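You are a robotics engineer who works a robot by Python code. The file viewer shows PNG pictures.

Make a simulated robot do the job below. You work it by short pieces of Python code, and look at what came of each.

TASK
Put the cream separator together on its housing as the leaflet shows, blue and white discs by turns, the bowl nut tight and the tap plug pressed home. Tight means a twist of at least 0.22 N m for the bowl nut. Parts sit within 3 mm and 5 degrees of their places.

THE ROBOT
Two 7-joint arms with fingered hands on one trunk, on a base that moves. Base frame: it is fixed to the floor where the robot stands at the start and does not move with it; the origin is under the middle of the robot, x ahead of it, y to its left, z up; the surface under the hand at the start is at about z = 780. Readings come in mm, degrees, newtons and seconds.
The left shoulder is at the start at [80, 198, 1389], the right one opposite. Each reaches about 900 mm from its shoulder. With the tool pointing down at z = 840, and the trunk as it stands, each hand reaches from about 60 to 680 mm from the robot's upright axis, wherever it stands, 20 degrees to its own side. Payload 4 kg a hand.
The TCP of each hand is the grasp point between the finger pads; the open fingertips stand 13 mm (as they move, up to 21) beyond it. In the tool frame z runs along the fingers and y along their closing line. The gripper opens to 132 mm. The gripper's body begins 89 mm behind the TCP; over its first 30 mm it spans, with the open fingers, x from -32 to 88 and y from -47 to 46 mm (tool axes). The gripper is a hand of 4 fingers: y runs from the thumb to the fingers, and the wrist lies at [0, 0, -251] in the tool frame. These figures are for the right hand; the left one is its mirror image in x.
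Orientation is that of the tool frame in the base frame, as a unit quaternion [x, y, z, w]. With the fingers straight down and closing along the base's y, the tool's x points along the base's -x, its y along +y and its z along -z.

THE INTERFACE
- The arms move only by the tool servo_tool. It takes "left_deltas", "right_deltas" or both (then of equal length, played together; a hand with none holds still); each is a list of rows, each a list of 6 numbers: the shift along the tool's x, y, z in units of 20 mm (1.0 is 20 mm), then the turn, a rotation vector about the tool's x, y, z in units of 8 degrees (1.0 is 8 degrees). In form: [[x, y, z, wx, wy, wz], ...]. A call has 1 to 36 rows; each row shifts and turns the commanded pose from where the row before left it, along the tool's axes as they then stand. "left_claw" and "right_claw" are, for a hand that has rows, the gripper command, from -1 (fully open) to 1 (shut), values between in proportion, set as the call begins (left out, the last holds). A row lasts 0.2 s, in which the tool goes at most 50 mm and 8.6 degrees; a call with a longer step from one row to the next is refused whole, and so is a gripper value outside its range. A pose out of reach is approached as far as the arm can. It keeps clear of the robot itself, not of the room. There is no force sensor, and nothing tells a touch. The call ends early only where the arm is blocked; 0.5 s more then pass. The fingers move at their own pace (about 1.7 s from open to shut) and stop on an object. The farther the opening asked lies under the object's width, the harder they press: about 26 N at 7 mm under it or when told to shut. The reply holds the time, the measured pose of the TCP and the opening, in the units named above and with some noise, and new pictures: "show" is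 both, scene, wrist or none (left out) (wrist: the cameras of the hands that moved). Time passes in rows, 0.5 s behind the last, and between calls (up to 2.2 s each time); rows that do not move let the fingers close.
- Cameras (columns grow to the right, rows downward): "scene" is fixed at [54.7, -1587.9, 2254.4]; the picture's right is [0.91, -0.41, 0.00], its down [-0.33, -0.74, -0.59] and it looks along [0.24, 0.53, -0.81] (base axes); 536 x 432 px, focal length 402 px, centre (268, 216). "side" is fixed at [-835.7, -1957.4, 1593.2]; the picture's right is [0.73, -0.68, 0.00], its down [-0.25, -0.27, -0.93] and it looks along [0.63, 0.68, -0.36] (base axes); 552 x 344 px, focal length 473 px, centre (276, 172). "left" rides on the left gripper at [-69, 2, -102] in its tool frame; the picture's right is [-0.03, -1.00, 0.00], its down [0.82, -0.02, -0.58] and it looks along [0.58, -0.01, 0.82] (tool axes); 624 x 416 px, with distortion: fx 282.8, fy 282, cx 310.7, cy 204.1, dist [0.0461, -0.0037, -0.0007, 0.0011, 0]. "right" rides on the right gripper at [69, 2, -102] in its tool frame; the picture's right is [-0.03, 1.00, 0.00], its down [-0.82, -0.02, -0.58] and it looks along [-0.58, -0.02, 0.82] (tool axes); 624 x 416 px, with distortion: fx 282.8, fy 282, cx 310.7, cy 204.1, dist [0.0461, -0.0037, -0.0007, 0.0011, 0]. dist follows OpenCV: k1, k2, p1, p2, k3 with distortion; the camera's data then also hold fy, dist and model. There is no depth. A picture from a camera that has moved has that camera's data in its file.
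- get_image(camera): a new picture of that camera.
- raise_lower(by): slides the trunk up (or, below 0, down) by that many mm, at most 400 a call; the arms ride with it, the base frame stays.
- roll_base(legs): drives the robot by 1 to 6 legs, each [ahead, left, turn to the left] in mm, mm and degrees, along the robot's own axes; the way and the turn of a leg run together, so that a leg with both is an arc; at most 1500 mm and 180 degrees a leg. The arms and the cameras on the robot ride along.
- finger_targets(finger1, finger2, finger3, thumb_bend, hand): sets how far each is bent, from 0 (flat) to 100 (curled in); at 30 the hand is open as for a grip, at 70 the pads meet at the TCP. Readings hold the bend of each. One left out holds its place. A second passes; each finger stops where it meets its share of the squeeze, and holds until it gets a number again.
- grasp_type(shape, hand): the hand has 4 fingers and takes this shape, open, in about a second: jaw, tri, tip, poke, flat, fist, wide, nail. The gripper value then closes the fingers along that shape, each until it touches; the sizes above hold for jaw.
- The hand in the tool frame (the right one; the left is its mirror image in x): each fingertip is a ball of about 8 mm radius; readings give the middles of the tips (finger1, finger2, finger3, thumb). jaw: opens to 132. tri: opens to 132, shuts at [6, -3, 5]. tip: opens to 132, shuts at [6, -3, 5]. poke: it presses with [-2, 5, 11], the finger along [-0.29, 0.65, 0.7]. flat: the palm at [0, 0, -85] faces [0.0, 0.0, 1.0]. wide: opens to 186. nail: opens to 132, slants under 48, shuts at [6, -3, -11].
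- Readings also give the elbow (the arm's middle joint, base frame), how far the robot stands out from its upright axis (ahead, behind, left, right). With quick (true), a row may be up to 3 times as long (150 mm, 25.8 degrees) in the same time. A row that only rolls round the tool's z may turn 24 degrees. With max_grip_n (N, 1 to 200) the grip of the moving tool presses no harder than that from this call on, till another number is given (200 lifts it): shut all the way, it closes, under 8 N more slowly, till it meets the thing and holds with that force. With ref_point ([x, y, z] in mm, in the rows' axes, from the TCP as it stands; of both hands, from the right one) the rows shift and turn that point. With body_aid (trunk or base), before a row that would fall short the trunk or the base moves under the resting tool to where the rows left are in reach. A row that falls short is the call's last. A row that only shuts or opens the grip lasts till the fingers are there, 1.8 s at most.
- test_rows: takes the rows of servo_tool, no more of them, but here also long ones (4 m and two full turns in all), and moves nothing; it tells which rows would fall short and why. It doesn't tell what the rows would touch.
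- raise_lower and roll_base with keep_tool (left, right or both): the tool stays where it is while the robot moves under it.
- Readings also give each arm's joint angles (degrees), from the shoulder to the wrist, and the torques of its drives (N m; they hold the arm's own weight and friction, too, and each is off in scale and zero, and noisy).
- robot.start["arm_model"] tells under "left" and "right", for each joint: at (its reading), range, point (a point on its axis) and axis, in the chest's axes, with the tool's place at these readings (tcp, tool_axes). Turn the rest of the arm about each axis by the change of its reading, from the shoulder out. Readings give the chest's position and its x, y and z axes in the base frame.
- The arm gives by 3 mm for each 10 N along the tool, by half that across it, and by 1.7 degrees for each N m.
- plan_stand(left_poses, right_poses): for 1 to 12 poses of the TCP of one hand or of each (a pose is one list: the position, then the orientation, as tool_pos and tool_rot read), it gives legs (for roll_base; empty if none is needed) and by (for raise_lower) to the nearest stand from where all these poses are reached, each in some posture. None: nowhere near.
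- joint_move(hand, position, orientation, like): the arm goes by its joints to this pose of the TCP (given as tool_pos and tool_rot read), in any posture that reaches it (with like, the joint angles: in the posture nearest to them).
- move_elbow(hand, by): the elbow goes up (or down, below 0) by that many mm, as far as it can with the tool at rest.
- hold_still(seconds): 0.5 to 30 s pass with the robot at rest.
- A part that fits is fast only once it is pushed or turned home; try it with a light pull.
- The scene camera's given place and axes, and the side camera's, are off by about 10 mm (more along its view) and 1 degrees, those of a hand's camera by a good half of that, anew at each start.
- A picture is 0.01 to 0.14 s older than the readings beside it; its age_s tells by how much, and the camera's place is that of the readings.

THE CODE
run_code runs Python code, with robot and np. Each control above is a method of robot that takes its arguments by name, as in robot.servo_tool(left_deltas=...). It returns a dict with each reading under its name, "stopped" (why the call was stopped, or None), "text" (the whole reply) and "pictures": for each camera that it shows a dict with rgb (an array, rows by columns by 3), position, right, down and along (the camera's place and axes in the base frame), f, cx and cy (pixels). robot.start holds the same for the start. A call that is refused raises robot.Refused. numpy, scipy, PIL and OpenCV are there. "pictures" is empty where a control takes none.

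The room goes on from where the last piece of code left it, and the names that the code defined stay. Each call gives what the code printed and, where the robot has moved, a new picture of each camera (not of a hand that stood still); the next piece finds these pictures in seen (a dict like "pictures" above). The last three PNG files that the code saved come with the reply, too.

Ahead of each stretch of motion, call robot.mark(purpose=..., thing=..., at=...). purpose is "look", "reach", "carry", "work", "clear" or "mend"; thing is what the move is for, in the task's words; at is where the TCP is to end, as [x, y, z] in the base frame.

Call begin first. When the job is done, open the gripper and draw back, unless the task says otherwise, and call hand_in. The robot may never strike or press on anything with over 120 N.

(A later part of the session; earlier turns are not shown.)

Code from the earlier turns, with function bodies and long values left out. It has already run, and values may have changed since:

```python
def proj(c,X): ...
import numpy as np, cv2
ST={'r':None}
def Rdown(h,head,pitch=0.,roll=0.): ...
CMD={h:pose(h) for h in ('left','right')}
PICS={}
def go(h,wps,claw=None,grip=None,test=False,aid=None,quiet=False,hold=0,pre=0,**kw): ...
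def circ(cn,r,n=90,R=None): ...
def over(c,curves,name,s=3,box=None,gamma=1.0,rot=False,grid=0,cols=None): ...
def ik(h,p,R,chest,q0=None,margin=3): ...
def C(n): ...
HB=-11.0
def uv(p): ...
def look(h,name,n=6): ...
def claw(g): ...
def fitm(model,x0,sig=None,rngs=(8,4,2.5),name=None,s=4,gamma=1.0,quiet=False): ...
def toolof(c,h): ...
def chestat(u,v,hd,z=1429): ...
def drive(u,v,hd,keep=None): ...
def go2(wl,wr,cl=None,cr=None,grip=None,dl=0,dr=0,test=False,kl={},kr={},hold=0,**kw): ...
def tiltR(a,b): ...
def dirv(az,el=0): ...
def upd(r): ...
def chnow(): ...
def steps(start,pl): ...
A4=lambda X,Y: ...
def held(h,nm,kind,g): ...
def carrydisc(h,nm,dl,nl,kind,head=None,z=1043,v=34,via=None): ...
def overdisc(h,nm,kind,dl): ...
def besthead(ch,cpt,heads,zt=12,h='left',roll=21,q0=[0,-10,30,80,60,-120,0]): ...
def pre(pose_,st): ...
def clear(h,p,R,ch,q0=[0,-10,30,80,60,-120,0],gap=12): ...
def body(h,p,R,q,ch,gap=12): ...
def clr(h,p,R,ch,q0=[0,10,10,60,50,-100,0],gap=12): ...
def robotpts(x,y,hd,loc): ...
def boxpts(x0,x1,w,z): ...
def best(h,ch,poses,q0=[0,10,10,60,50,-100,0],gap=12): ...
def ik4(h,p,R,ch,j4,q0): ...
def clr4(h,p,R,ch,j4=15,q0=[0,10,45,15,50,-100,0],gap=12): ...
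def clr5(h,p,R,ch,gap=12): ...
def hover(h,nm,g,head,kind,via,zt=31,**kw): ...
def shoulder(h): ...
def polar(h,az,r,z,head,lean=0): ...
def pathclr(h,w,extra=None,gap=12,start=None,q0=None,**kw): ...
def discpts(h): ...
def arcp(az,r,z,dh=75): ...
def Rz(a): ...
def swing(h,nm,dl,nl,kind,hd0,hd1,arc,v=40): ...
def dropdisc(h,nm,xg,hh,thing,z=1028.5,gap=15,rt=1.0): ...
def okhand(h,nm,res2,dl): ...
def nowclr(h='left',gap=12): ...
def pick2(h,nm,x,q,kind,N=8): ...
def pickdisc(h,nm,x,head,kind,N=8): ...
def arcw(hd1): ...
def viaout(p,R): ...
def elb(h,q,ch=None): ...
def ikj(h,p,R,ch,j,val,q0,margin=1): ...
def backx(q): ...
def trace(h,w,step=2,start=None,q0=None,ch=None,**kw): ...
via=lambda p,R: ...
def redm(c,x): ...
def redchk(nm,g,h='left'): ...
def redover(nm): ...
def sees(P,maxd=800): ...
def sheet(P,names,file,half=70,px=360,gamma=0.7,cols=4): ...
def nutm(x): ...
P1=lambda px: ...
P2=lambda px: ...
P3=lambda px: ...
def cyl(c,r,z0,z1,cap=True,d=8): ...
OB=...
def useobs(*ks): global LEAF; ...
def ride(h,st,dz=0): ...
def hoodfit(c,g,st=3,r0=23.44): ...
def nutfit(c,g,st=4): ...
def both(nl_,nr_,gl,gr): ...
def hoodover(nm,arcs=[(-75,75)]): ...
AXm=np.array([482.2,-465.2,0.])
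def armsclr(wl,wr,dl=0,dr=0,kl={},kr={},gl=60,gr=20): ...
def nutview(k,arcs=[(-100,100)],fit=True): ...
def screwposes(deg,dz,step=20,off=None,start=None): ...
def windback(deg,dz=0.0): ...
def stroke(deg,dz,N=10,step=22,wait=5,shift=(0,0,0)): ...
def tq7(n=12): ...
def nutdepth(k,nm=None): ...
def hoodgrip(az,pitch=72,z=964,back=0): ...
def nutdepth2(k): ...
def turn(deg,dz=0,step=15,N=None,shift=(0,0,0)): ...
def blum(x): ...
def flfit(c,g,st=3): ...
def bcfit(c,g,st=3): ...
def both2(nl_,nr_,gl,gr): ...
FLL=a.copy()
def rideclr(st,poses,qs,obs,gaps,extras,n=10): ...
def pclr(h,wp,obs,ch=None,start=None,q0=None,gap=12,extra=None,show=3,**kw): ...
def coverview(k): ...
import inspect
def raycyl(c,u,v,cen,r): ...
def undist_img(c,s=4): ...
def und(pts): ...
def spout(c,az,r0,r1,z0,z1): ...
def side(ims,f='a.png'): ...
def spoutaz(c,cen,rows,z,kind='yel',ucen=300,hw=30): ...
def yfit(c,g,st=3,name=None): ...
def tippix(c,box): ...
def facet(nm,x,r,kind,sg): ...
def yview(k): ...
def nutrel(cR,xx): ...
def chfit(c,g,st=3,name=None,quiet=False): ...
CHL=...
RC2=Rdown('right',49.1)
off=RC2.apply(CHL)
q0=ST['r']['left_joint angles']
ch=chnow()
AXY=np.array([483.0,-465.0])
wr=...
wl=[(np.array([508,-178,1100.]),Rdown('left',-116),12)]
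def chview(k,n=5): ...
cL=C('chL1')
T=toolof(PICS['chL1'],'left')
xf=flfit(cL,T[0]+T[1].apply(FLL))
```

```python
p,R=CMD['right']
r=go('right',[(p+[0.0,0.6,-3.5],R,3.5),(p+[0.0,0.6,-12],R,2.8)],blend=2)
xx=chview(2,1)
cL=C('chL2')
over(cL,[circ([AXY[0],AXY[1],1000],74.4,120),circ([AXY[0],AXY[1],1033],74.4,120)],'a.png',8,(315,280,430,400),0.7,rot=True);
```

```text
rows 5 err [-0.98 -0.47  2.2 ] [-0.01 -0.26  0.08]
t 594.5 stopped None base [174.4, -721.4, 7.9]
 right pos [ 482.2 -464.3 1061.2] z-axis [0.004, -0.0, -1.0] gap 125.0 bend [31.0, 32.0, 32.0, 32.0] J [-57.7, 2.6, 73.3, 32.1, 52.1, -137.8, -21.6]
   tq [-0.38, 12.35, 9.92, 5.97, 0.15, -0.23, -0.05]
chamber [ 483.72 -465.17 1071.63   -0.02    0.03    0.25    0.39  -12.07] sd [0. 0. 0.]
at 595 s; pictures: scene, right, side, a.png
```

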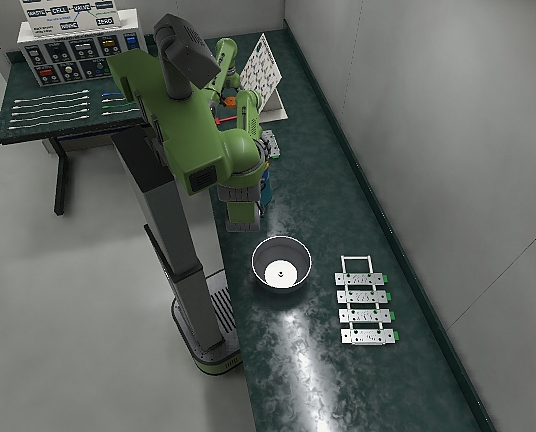

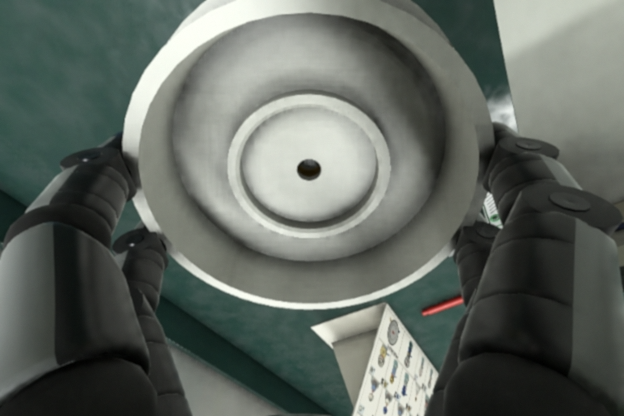

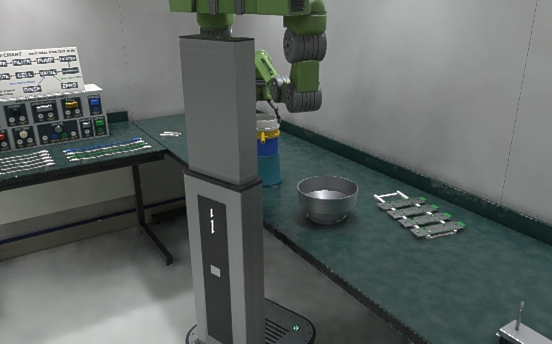

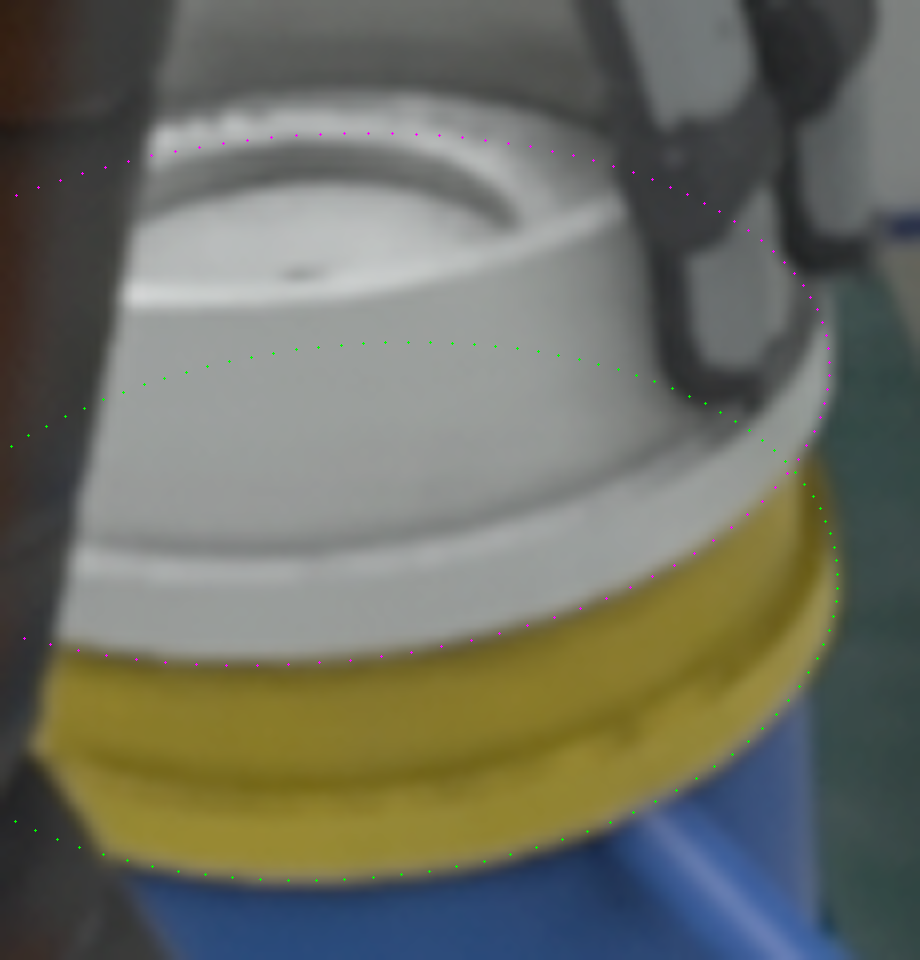

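```python
p,R=CMD['right']
robot.mark(purpose='clear',thing='white float chamber',at=[483,-465,1102])
r=go('right',[(np.array([p[0],p[1]-0.5,1103.]),R,25)],claw=-0.75,pre=3)
cR=look('right','chR3',3);xch=chfit(cR,[483,-465,1071.5]);
s=look('scene','s22',8); sd=look('side','sd23',8)
side([over(s,[],None,10,(246,230,318,300),1.0,grid=10),over(sd,[],None,10,(290,168,365,232),1.0,grid=10)])
OB['chcov']=np.vstack([cyl(AXm,74.4,1033,1045,cap=False),cyl(AXm,68.2,1045,1071.5,cap=False)])
TK=np.array([417,-904,898.])
o=[]
for n in PICS:
    try:
        c=C(n)
        if np.asarray(c['rgb']).shape[1]!=624: continue
        d=np.array([417,-904,820.])-c['position']
        if d@np.array(c['along'])/np.linalg.norm(d)<0.65: continue
        u,v=proj(c,np.array([[417,-904,820.]]))[0]
        if 0<u<624 and 0<v<416: o.append((round(np.linalg.norm(d)),n,round(u),round(v),round(np.degrees(np.arcsin(-d[2]/np.linalg.norm(d))))))
    except Exception as e: pass
print(sorted(o)[:25])
```

```text
rows 6 err [-0.98  0.03  1.2 ] [-0.06 -0.15  0.19]
t 597.4 stopped None base [174.4, -721.4, 7.9]
 right pos [ 482.2 -464.3 1104.2] z-axis [0.003, -0.001, -1.0] gap 162.6 bend [16.0, 16.0, 15.0, 9.0] J [-57.6, 4.1, 80.6, 26.6, 56.9, -144.2, -16.9]
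   tq [0.21, 13.58, 11.61, 7.18, 0.09, -0.22, 0.03]
fit [482.3, -464.65, 1072.11, 0.0, -0.02] n [62, 64, 56] med [0.13, 0.14, 0.28]
[(269, 'w1h', 213, 413, 18), (272, 'w1j', 189, 407, 19), (272, 'w1k', 189, 407, 19), (278, 'w1i', 207, 391, 21), (279, 'w1e', 221, 378, 22), (279, 'w1f', 222, 377, 23), (282, 'w1l', 200, 369, 24), (290, 'w1g', 231, 348, 27), (292, 'w1d', 233, 339, 28), (450, 'E_R', 197, 239, 44), (570, 'nL23', 251, 33, 13), (572, 'bcR22', 189, 334, 28), (572, 'bcR23', 189, 335, 28), (574, 'bcR21', 192, 331, 29), (574, 'nR27', 571, 244, 33), (575, 'nL15', 251, 45, 11), (575, 'nL16', 252, 45, 11), (575, 'nL17', 252, 45, 11), (575, 'nL19', 251, 44, 11), (575, 'nL22', 252, 42, 11), (576, 'nL18', 252, 44, 11), (577, 'nL21', 250, 31, 12), (578, 'B1R', 139, 297, 32), (578, 'nR26', 562, 247, 33), (581, 'nL20', 249, 26, 13)]
at 597 s; pictures: scene, right, side, a.png
```

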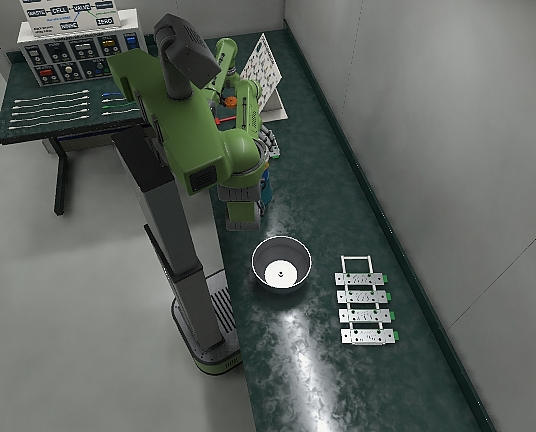

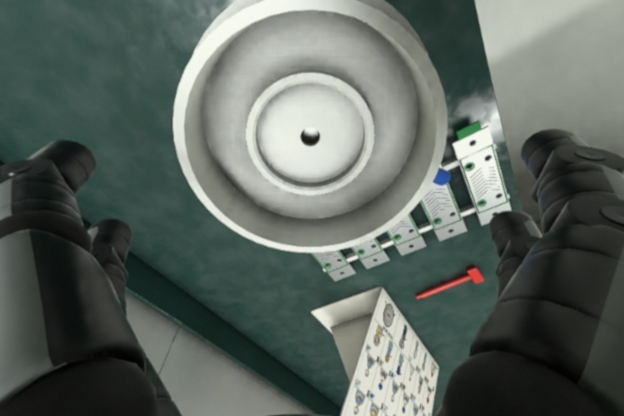

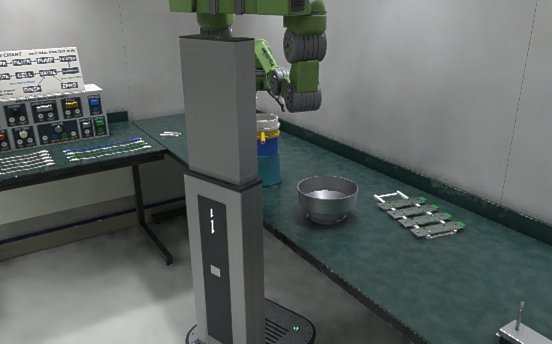

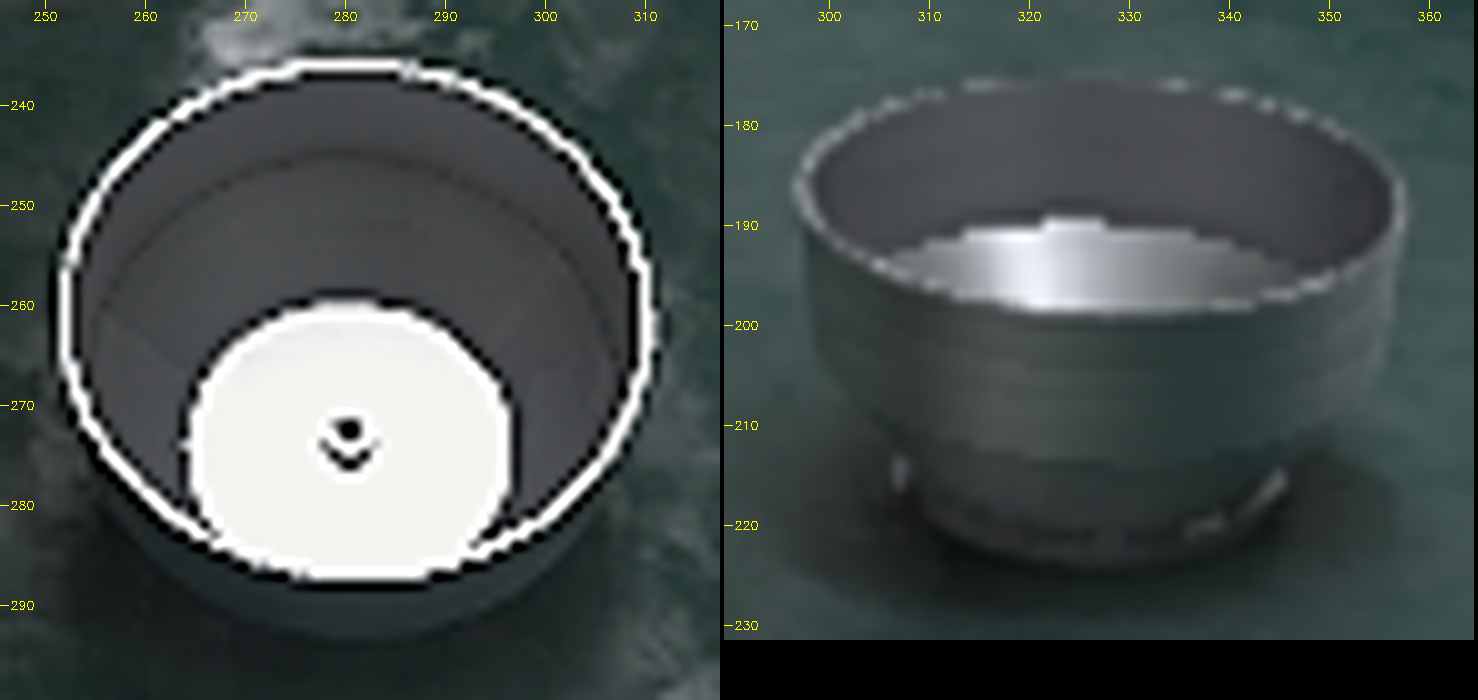

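```python
ims=[]
for n,box in (('w1d',(90,230,380,416)),('E_R',(110,170,290,330))):
    c=C(n);ims.append(over(c,[circ([417,-904,898],112.6),circ([417,-904,843],112.6),circ([417,-904,780],74.4),circ([417,-904,792],74.4)],None,3.3,box,0.6,rot=True))
side(ims)
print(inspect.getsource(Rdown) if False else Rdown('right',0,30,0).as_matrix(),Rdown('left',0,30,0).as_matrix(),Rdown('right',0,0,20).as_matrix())
am=robot.start['arm_model']['right']
for k,v in am.items(): print(k,v)
print(ST['r']['text'][-900:])
```

```text
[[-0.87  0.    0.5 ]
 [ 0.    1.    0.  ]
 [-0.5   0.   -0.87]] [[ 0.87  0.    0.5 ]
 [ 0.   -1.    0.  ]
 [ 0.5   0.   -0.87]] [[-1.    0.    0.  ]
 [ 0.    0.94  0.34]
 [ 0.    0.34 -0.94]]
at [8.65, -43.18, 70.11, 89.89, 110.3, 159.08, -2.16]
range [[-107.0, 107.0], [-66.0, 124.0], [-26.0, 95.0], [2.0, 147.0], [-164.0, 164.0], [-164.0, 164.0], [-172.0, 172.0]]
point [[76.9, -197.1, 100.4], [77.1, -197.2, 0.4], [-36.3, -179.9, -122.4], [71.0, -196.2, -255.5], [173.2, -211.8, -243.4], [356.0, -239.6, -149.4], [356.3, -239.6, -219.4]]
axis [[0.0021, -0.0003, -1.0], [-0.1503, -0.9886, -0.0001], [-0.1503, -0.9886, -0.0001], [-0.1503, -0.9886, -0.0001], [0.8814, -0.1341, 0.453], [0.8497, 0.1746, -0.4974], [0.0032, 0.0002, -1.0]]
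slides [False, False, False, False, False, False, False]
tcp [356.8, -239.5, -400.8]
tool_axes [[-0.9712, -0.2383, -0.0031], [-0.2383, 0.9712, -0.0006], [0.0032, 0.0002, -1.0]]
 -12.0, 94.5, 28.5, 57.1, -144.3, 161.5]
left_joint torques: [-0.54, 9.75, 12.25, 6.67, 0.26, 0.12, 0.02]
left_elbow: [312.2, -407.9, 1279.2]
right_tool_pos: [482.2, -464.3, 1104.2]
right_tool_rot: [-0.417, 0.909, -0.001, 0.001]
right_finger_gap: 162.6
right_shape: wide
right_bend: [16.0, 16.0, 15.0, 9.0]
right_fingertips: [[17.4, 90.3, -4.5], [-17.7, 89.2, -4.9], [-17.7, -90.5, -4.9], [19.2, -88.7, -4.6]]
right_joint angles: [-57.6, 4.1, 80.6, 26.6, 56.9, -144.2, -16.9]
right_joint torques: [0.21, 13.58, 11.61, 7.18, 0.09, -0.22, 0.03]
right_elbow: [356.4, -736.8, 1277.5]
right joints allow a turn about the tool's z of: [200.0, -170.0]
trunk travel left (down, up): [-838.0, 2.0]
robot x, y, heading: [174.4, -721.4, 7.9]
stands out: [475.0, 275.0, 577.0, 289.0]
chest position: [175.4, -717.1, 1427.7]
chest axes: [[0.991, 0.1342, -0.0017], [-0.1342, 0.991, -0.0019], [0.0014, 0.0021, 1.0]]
at 597 s; pictures: a.png
```

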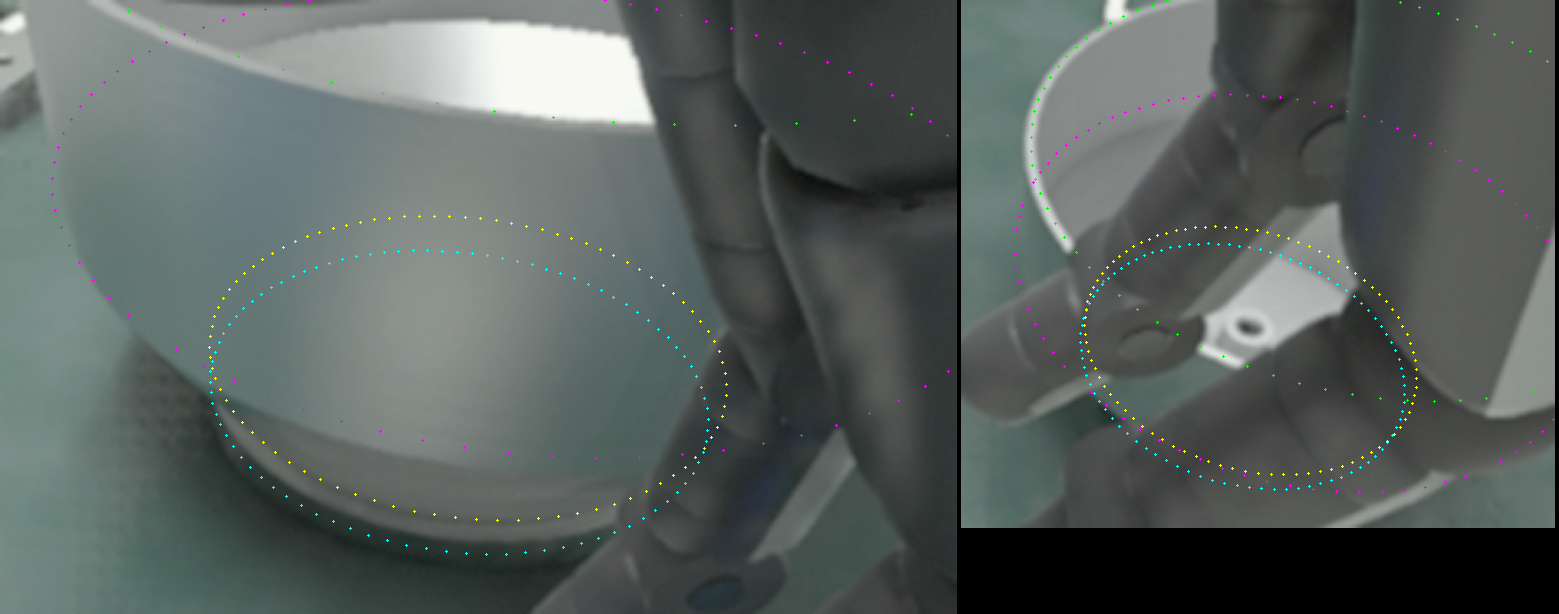

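```python
TK=np.array([417,-904,898.]);HX=np.array([482.7,-464.8,0])
def standZ(D):
    M=(TK+HX)[:2]/2;t=(HX-TK)[:2];L=np.linalg.norm(t);t/=L;n=np.array([-t[1],t[0]]);Z=M+n*np.sqrt(D*D-L*L/4)
    return Z,np.degrees(np.arctan2(*(TK[:2]-Z)[::-1])),np.degrees(np.arctan2(*(HX[:2]-Z)[::-1]))
def rimpose(h,c,th,z,pitch,r=111.):
    sg=1 if h=='left' else -1
    return np.array([c[0],c[1],z])+dirv(th+90*sg)*r,Rdown(h,th,pitch)
for D in (560,600,630):
    Z,t1,t2=standZ(D);U=uv(np.r_[Z,0]);print('D',D,Z,t1,t2,U)
    c1=chestat(U[0],U[1],t1-HB);c2=chestat(U[0],U[1],t2-HB)
    q=ST['r']['left_joint angles']
    for z in (1100,1060):
        q,ep,er=ik('left',HX+[0,0,z],Rdown('left',150),c1,q);print('  float',z,np.round(q),round(ep+er,1),'back %.0f'%backx(q))
    for pitch in (0,10,20,30):
        q=np.array([-15,10,60,35,40,-120,-20.]);o=[]
        for z in (884,960,1040,1120,1195):
            q,ep,er=ik('right',*rimpose('right',TK,t1,z,pitch),c1,q)
            if z in (884,1195): o.append('%s %.1f'%(np.round(q),ep+er))
        print('  pitch',pitch,o)
```

```text
D 560 [ -58.59 -608.34] -31.867738868724967 14.852140729453547 [  58.56 -608.34    0.  ]
  float 1100 [  34.  -30.   92.   55.   71. -161.  129.] 3.1 back -73
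  float 1060 [  34.  -28.   83.   60.   65. -154.  123.] 0.0 back -69
  pitch 0 ['[ -10.   10.   46.   28.   32. -102.  -48.] 0.0', '[ -10.   16.   86.   15.   71. -161.   -9.] 0.0']
  pitch 10 ['[-11.  -2.  48.  42.  27. -95. -50.] 0.0', '[ -11.    3.   88.   33.   62. -152.  -16.] 0.0']
  pitch 20 ['[-12. -11.  48.  53.  20. -84. -53.] 0.0', '[ -12.   -4.   78.   60.   57. -150.  -18.] 0.0']
  pitch 30 ['[-14. -18.  47.  60.  12. -71. -55.] 0.0', '[ -14.  -10.   70.   77.   46. -138.  -28.] 0.0']
D 600 [-101.42 -601.94] -30.227879954843328 13.212281815571924 [  15.3  -610.23    0.  ]
  float 1100 [  31.  -16.   92.   39.   63. -151.  122.] 0.0 back -45
  float 1060 [  31.  -17.   85.   43.   56. -143.  116.] 0.0 back -47
  pitch 0 ['[ -9.  26.  29.  27.  30. -99. -50.] 0.0', '[  -9.   28.   69.   19.   70. -160.  -10.] 0.0']
  pitch 10 ['[-10.  11.  39.  37.  26. -92. -52.] 0.0', '[ -10.   15.   77.   31.   58. -148.  -20.] 0.0']
  pitch 20 ['[-11.  -0.  44.  44.  19. -81. -55.] 0.0', '[ -11.    6.   72.   53.   52. -143.  -24.] 0.0']
  pitch 30 ['[-12.  -9.  44.  52.  12. -69. -57.] 0.0', '[ -12.   -2.   68.   68.   42. -132.  -33.] 0.0']
D 630 [-133.24 -597.18] -29.14503323932053 12.129435100049111 [ -16.84 -611.63    0.  ]
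  float 1100 [  29.   -6.   91.   25.   55. -142.  116.] 0.0 back -19
  float 1060 [  29.   -8.   86.   28.   50. -134.  110.] 0.0 back -24
  pitch 0 ['[ -9.  41.  14.  21.  27. -92. -54.] 0.0', '[  -9.   38.   57.   20.   66. -154.  -16.] 0.0']
  pitch 10 ['[-10.  22.  29.  33.  24. -89. -54.] 0.0', '[ -10.   24.   69.   27.   54. -143.  -25.] 0.0']
  pitch 20 ['[-10.   8.  40.  38.  18. -78. -56.] 0.0', '[ -10.   13.   68.   46.   48. -137.  -29.] 0.0']
  pitch 30 ['[-11.  -3.  47.  40.  11. -65. -59.] 0.0', '[ -11.    2.   70.   58.   38. -125.  -37.] 0.0']
at 597 s; pictures: none, as the robot has not moved
```

```python
Z,t1,t2=standZ(620);U=uv(np.r_[Z,0]);stZ=(U[0],U[1],t1-HB);print(Z,t1,t2,stZ)
over(s,[circ([Z[0],Z[1],0],400,60),circ([174,-721,0],290,60)],'a.png',2,None,1.0)
fl=np.vstack([circ([0,0,15],30,16),circ([0,0,-1],30,16)])
rideclr(stZ,{h:CMD[h] for h in CMD},{h:ST['r'][h+'_joint angles'] for h in CMD},['bluec','ycov','chcov','tank','wall','leaf'],{'left':46,'right':163},{'left':fl})
for h in CMD: p,R=ride(h,stZ);print(h,p,np.degrees(np.arctan2(*(R.apply([-1 if h=='right' else 1,0,0]))[1::-1])))
```

```text
[-122.66 -598.76] -29.493475916266924 12.477877776995525 (np.float64(-6.153195975462065), np.float64(-611.1616862341051), np.float64(-18.493475916266924))
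left ['168(2)', '164(10)', '143(9)', '123(9)', '103(9)', '83(9)', '63(9)', '44(9)', '28(9)', '16(9)', '14(10)'] end [ 534. -273. 1100.]
right ['26(9)', '25(9)', '26(9)', '31(9)', '39(9)', '51(9)', '65(9)', '80(9)', '91(9)', '102(9)', '119(9)'] end [ 385. -518. 1103.]
left [ 472.38 -369.63 1100.  ] -153.3934759162669
right [ 278.78 -582.04 1103.  ] 11.706524083733076
at 597 s; pictures: a.png
```

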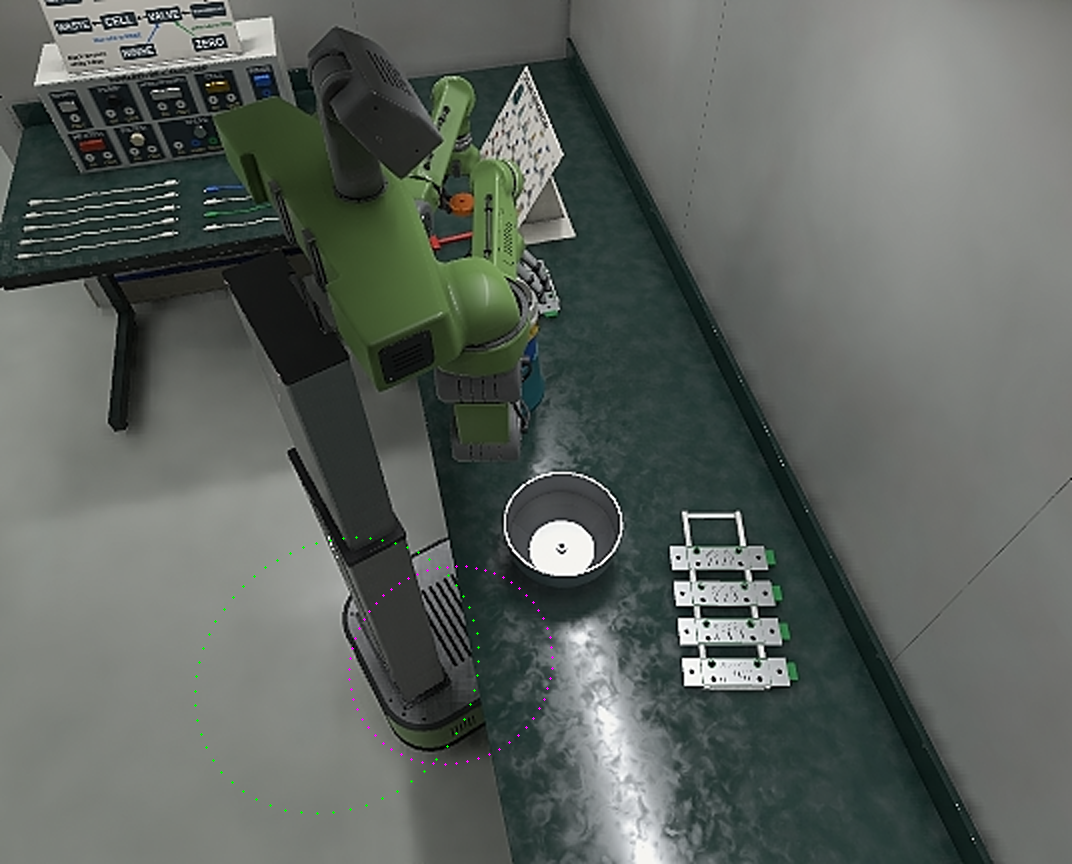

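```python
robot.mark(purpose='carry',thing='orange float',at=[483,-465,1062])
r=drive(*stZ)
def flview(k,n=3):
    cL=look('left','flL%d'%k,n);T=toolof(PICS['flL%d'%k],'left');xf=flfit(cL,T[0]+T[1].apply(FLL));print('float in tool',T[1].inv().apply(xf[:3]-T[0]))
    return cL,xf
cL,xf=flview(1)
over(cL,[circ(xf[:3],30.22,60),circ([482.7,-464.8,1072],68.2),circ([482.7,-464.8,1049],37.2),circ([482.7,-464.8,1049],32)],'a.png',2.5,(150,40,520,380),0.8,grid=20);
```

```text
leg [-320.4271511509748, 65.98907435452796, -37.39347591626692]
t 600.2 stopped None base [-123.4, -597.1, -29.9]
 left pos [ 471.8 -368.4 1100.2] z-axis [-0.001, -0.002, -1.0] gap 46.3 bend [57.0, 58.0, 57.0, 55.0] J [42.2, -12.0, 94.5, 28.5, 57.1, -144.3, 161.5]
   tq [-1.18, 10.28, 11.67, 5.94, 0.21, 0.24, 0.07]
 right pos [ 277.2 -581.5 1105.4] z-axis [0.004, -0.002, -1.0] gap 162.6 bend [16.0, 16.0, 15.0, 9.0] J [-57.6, 4.1, 80.5, 26.5, 56.9, -144.2, -16.9]
   tq [0.07, 14.04, 11.28, 7.11, -0.02, -0.04, -0.16]
wanted [-122.66 -598.76] -29.493475916266924
fit [470.4, -369.58, 1101.44, 0.18, 0.18] n [24, 12] med [0.22, 0.03]
float in tool [ 1.05  0.07 -0.57]
at 600 s; pictures: scene, right, left, side, a.png
```

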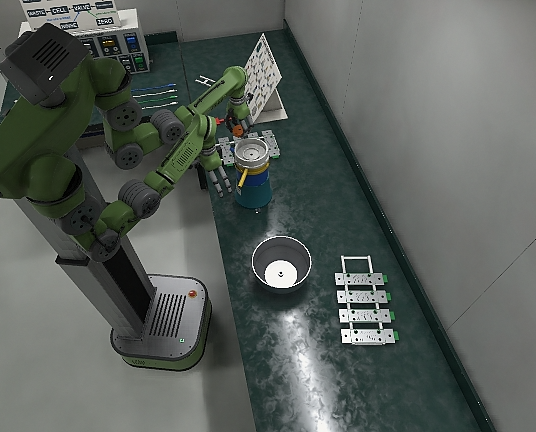

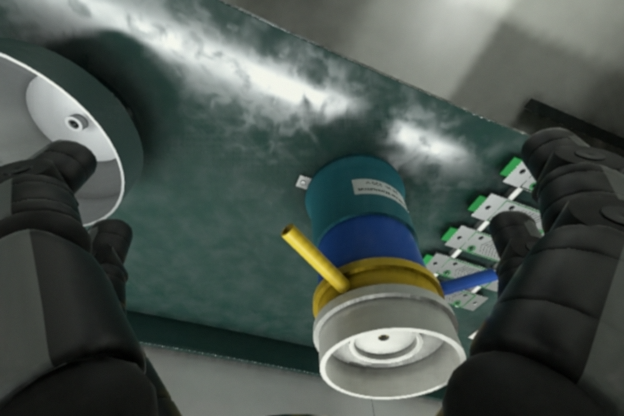

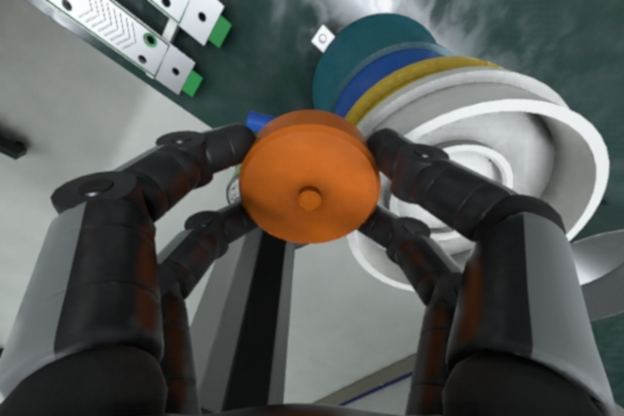

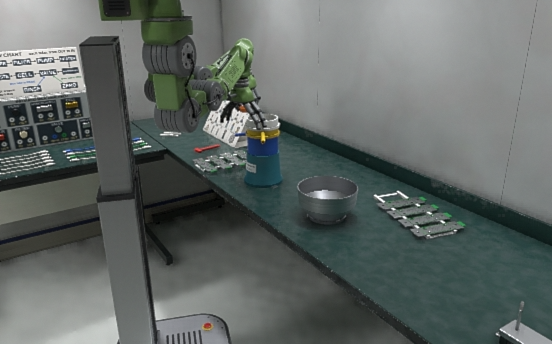

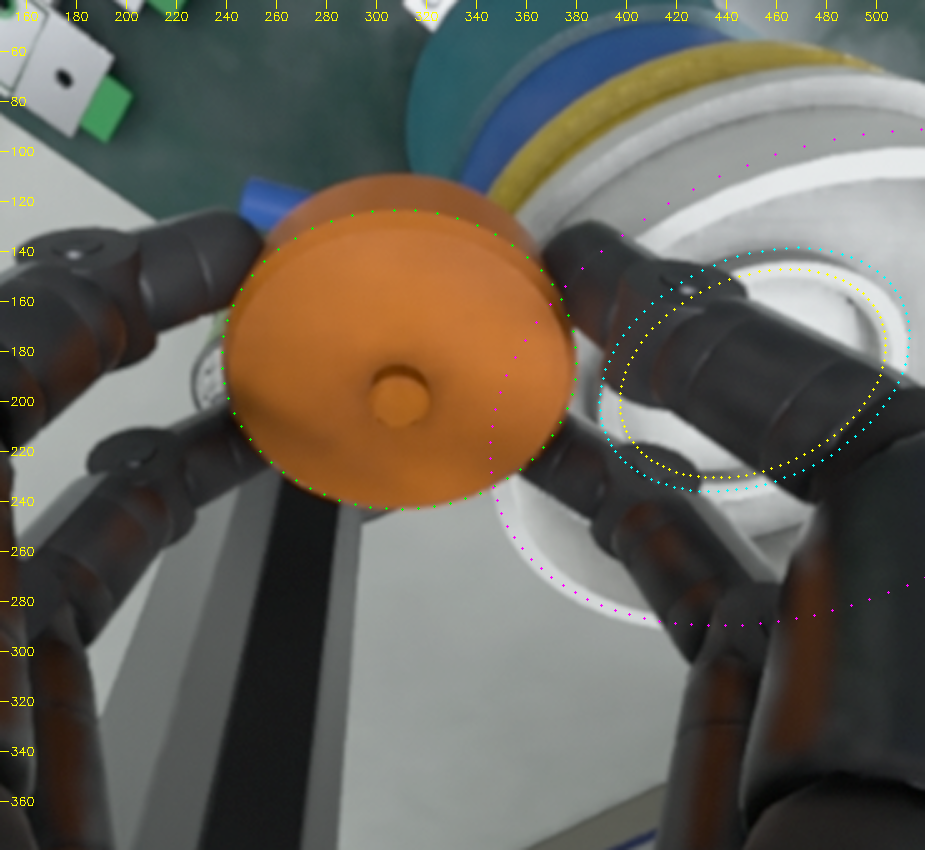

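```python
cS=look('right','stackR',4)
cL=C('flL1');xc=fitm(lambda x:[(cL,x[:3],68.19,'lum',1,[(0,360)]),(cL,x[:3],62.89,'lum',-1,[(0,360)])],[482,-463,1072],sig=[4,4,1],rngs=(8,4,2))
TH=t1
RF=Rdown('left',160);FL2=np.array([1.05,0.07,-0.57]);off=RF.apply(FL2)
wl=[(np.array([xc[0]-off[0],xc[1]-off[1],1098.]),Rdown('left',165),14),(np.array([xc[0]-off[0],xc[1]-off[1],1076.]),RF,9)]
wr=[(np.array([335,-800,1040.]),Rdown('right',-12,8)),rimpose('right',TK,TH,940,15)]
pclr('right',wr,['bluec','ycov','chcov','tank','wall'],gap=132,show=3,blend=45)
pclr('left',wl,['bluec','ycov','chcov','tank','wall'],gap=46,show=2,blend=15,extra=fl)
if go2(wl,wr,test=True,kl=dict(blend=15),kr=dict(blend=45)):
    robot.mark(purpose='carry',thing='orange float',at=[482,-464,1062])
    r=upd(robot.grasp_type(shape='jaw',hand='right'))
    r=go2(wl,wr,cr=claw(60),kl=dict(blend=15),kr=dict(blend=45))
    cL,xf=flview(2)
    xc=fitm(lambda x:[(cL,x[:3],68.19,'lum',1,[(0,360)]),(cL,x[:3],62.89,'lum',-1,[(0,360)])],[482,-463.5,1072],sig=[4,4,1],rngs=(8,4,2))
    print('float rel chamber',xf[:3]-xc)
    over(cL,[circ(xf[:3],30.22,60),circ(xc,68.2),circ(xc-[0,0,23.3],37.2),circ(xc-[0,0,23.3],32)],'a.png',2.5,(110,0,520,340),0.8,grid=20)
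```

```text
fit [480.41, -466.28, 1072.57] n [44, 44] med [0.11, 0.18]
0 [ 280. -592. 1101.] [ -56.    3.   81.   28.   56. -143.  -18.] clr 117(9)  
3 [ 307. -695. 1071.] [ -44.   -6.   80.   37.   49. -135.  -25.] clr 69(9)  
6 [ 337. -815. 1032.] [ -30.   -6.   71.   44.   41. -124.  -35.] clr 116(9)  
9 [ 353. -931.  975.] [ -17.   -1.   59.   42.   31. -106.  -46.] clr 58(9)  
12 [  362. -1001.   940.] [-10.   6.  51.  36.  26. -94. -52.] clr 23(9)  
right rows 13 min clr 23 at 12
0 [ 472. -373. 1100.] [  42.  -12.   92.   32.   59. -147.  162.] clr 14(10) back -31 
2 [ 475. -399. 1100.] [  38.  -12.   91.   33.   60. -148.  155.] clr 13(10) back -33 
4 [ 477. -427. 1099.] [  34.  -12.   90.   35.   61. -149.  148.] clr 13(10) back -34 
6 [ 480. -454. 1098.] [  31.  -11.   88.   37.   62. -151.  142.] clr 21(9) back -33 
8 [ 481. -467. 1083.] [  29.  -11.   85.   39.   60. -148.  132.] clr 22(9) back -33 
9 [ 481. -467. 1076.] [  29.  -12.   84.   40.   59. -146.  130.] clr 18(9) back -33 
left rows 10 min clr 13 at 4
13 every row is in reach
left fingertips at the last pose, as now bent (base frame): [[509.0, -445.0, 1071.0], [475.0, -434.0, 1071.0], [455.0, -489.0, 1071.0], [489.0, -502.0, 1071.0]]
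right fingertips at the last pose, as now bent (base frame): [[392.0, -915.0, 940.0], [422.0, -932.0, 950.0], [334.0, -1088.0, 950.0], [303.0, -1069.0, 940.0]]
rows 13 [array([0.43, 0.21, 0.7 ]), array([0.75, 0.72, 1.9 ])]
t 604.9 stopped None base [-123.3, -597.1, -29.9]
 left pos [ 481.8 -466.5 1076.7] z-axis [-0.004, 0.003, -1.0] gap 46.1 bend [57.0, 58.0, 57.0, 56.0] J [29.3, -11.4, 87.2, 37.1, 60.6, -148.7, 131.3]
   tq [-0.45, 9.53, 12.1, 6.33, 0.27, 0.12, 0.02]
 right pos [ 363.1 -999.9  941.9] z-axis [0.225, -0.127, -0.966] gap 60.2 bend [52.0, 52.0, 52.0, 52.0] J [-10.3, 4.5, 53.0, 39.0, 27.4, -98.0, -50.0]
   tq [-0.83, 13.9, 11.47, 7.24, 0.11, -0.02, 0.02]
fit [482.01, -467.49, 1075.9, 1.02, 0.64] n [24, 12] med [0.26, 0.07]
float in tool [1.26 0.2  0.25]
fit [481.17, -464.99, 1072.03] n [47, 55] med [0.18, 0.14]
float rel chamber [ 0.84 -2.5   3.87]
at 605 s; pictures: scene, right, left, side, a.png
```

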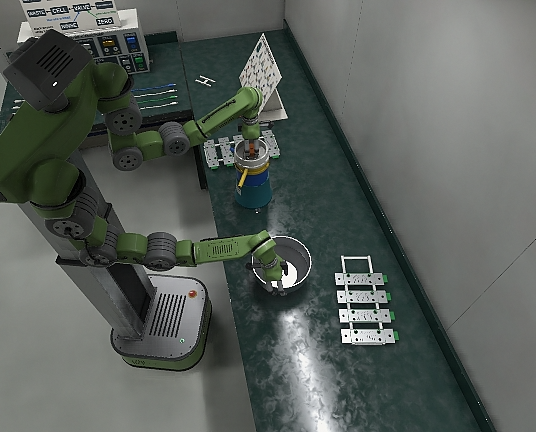

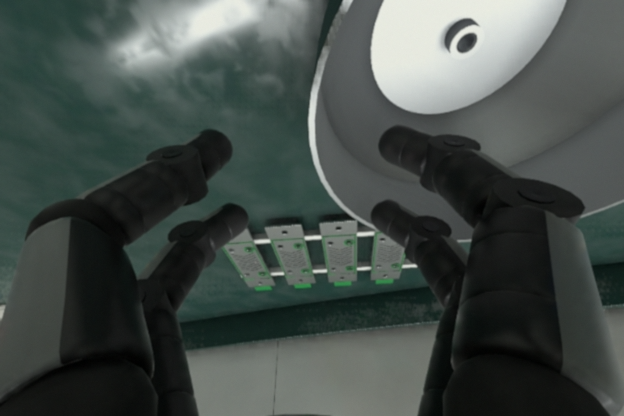

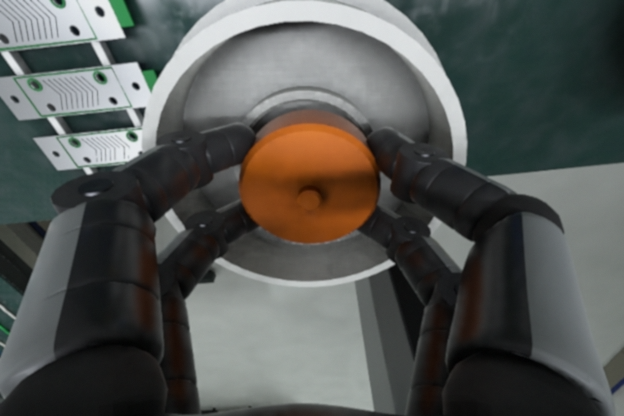

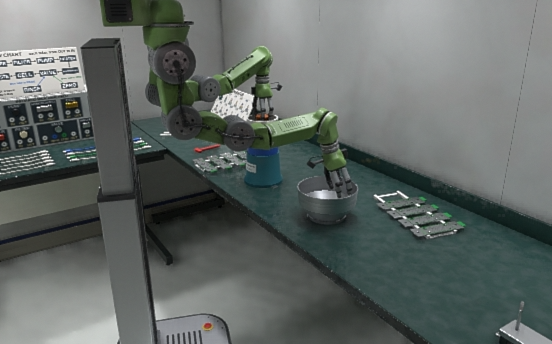

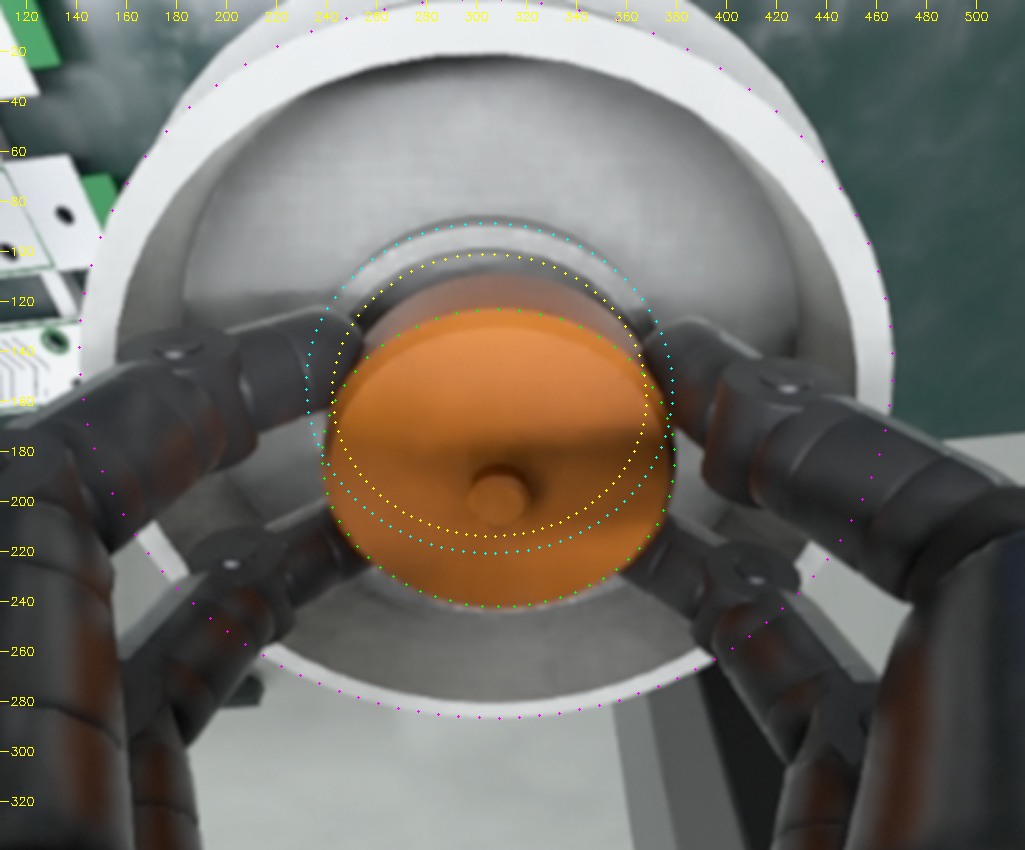

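```python
def flrel(k):
    cL,xf=flview(k)
    xc=fitm(lambda x:[(cL,x[:3],68.19,'lum',1,[(0,360)]),(cL,x[:3],62.89,'lum',-1,[(0,360)])],[481.3,-465,1072],sig=[4,4,1],rngs=(8,4,2))
    print('float rel chamber',xf[:3]-xc)
    over(cL,[circ(xf[:3],30.22,60),circ(xc,68.2),circ(xc-[0,0,23.3],37.2),circ(xc-[0,0,23.3],32)],'a.png',3,(150,30,470,300),0.8,grid=20)
    return xf[:3]-xc
p,R=CMD['left']
r=go('left',[(p+[-0.8,2.4,-8.5],R,4)],blend=2)
d=flrel(3)
```

```text
rows 3 err [ 0.03 -0.69 -1.5 ] [0.15 0.21 0.19]
t 606.0 stopped None base [-123.3, -597.1, -29.9]
 left pos [ 480.6 -465.  1066. ] z-axis [-0.004, 0.003, -1.0] gap 45.5 bend [57.0, 58.0, 57.0, 56.0] J [29.6, -12.1, 85.7, 38.6, 59.4, -147.3, 129.9]
   tq [-0.71, 9.54, 12.07, 6.58, 0.29, 0.16, 0.0]
fit [481.19, -465.79, 1066.43, 1.1, 1.2] n [24, 12] med [0.21, 0.11]
float in tool [1.32 0.13 0.52]
fit [481.79, -465.4, 1072.17] n [44, 55] med [0.15, 0.13]
float rel chamber [-0.6  -0.39 -5.74]
at 606 s; pictures: scene, left, side, a.png
```

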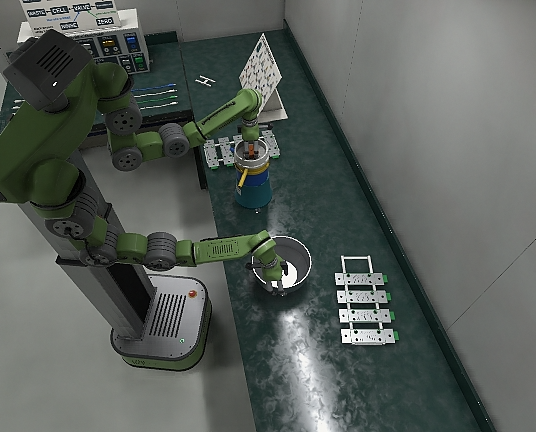

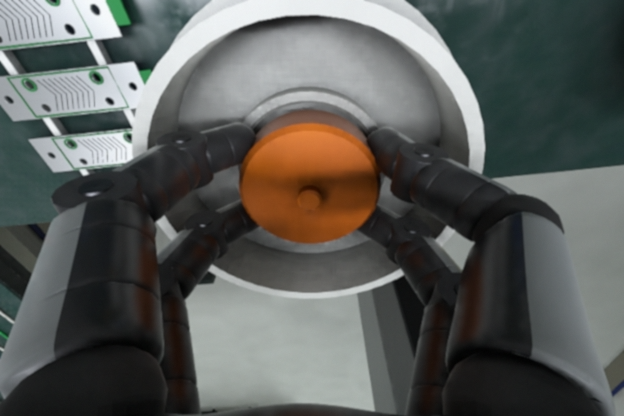

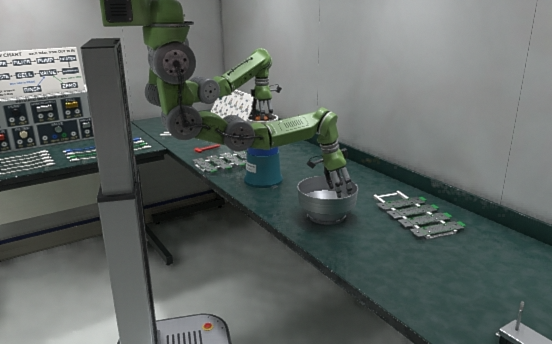

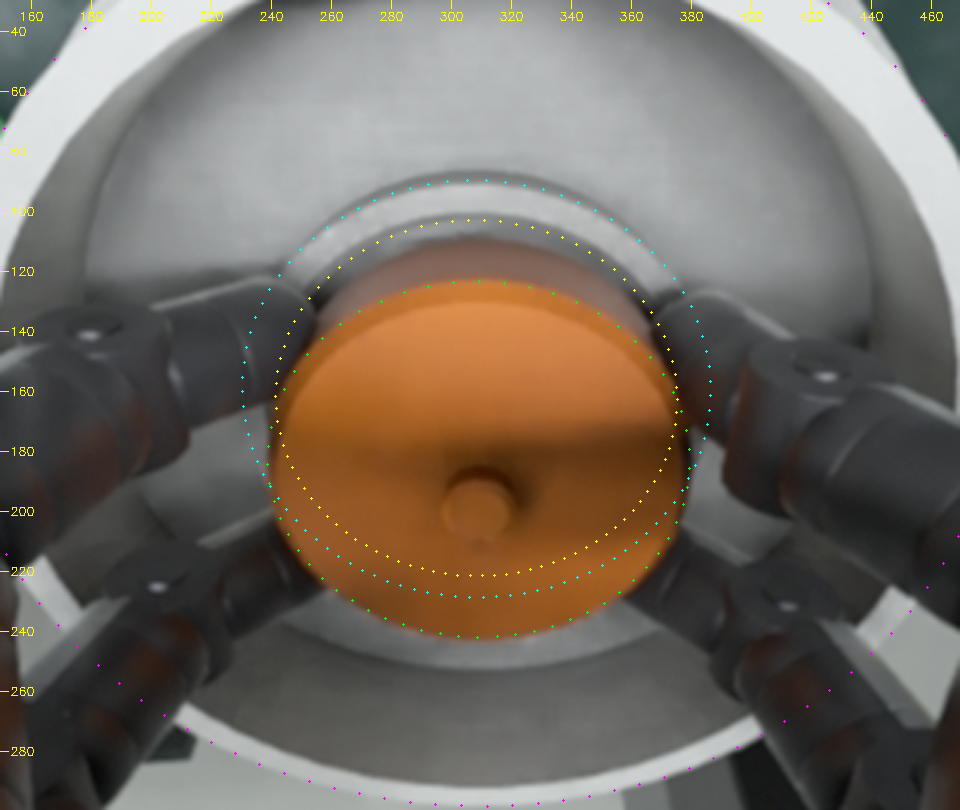

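```python
p,R=CMD['left']
r=go('left',[(p+[0.4,0.3,-4.8],R,2.5)],blend=2)
d=flrel(4)
if np.hypot(d[0],d[1])<1.6 and d[2]<-8.5:
    robot.mark(purpose='clear',thing='orange float',at=[481,-465,1098])
    p,R=CMD['left']
    r=go('left',[(np.array([p[0],p[1],1099.]),R,20)],claw=claw(62),pre=3)
    cL=look('left','flL5',3)
    xc=fitm(lambda x:[(cL,x[:3],68.19,'lum',1,[(0,360)]),(cL,x[:3],62.89,'lum',-1,[(0,360)])],[481.3,-465,1072],sig=[4,4,1],rngs=(8,4,2))
    xf=flfit(cL,xc-[0,0,14]);print('float rel chamber',xf[:3]-xc,xf[3:])
    over(cL,[circ(xf[:3],30.22,60),circ(xc,68.2),circ(xc-[0,0,23.3],37.2),circ(xc-[0,0,23.3],32)],'b.png',4,(200,40,420,230),0.8,grid=20)
```

```text
rows 2 err [ 0.93 -1.89  3.5 ] [0.02 0.11 0.19]
t 606.9 stopped None base [-123.3, -597.1, -29.9]
 left pos [ 481.9 -465.9 1066.2] z-axis [-0.002, 0.0, -1.0] gap 45.5 bend [57.0, 58.0, 57.0, 56.0] J [29.6, -11.8, 85.0, 39.0, 58.9, -146.6, 129.3]
   tq [-1.11, 7.38, 9.33, 4.04, 0.58, 0.39, 0.04]
fit [480.73, -464.98, 1065.63, 0.94, 1.51] n [24, 12] med [0.32, 0.11]
float in tool [1.51 0.15 0.92]
fit [481.0, -464.98, 1072.6] n [45, 55] med [0.21, 0.13]
float rel chamber [-0.27 -0.   -6.97]
at 607 s; pictures: scene, side, a.png
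```

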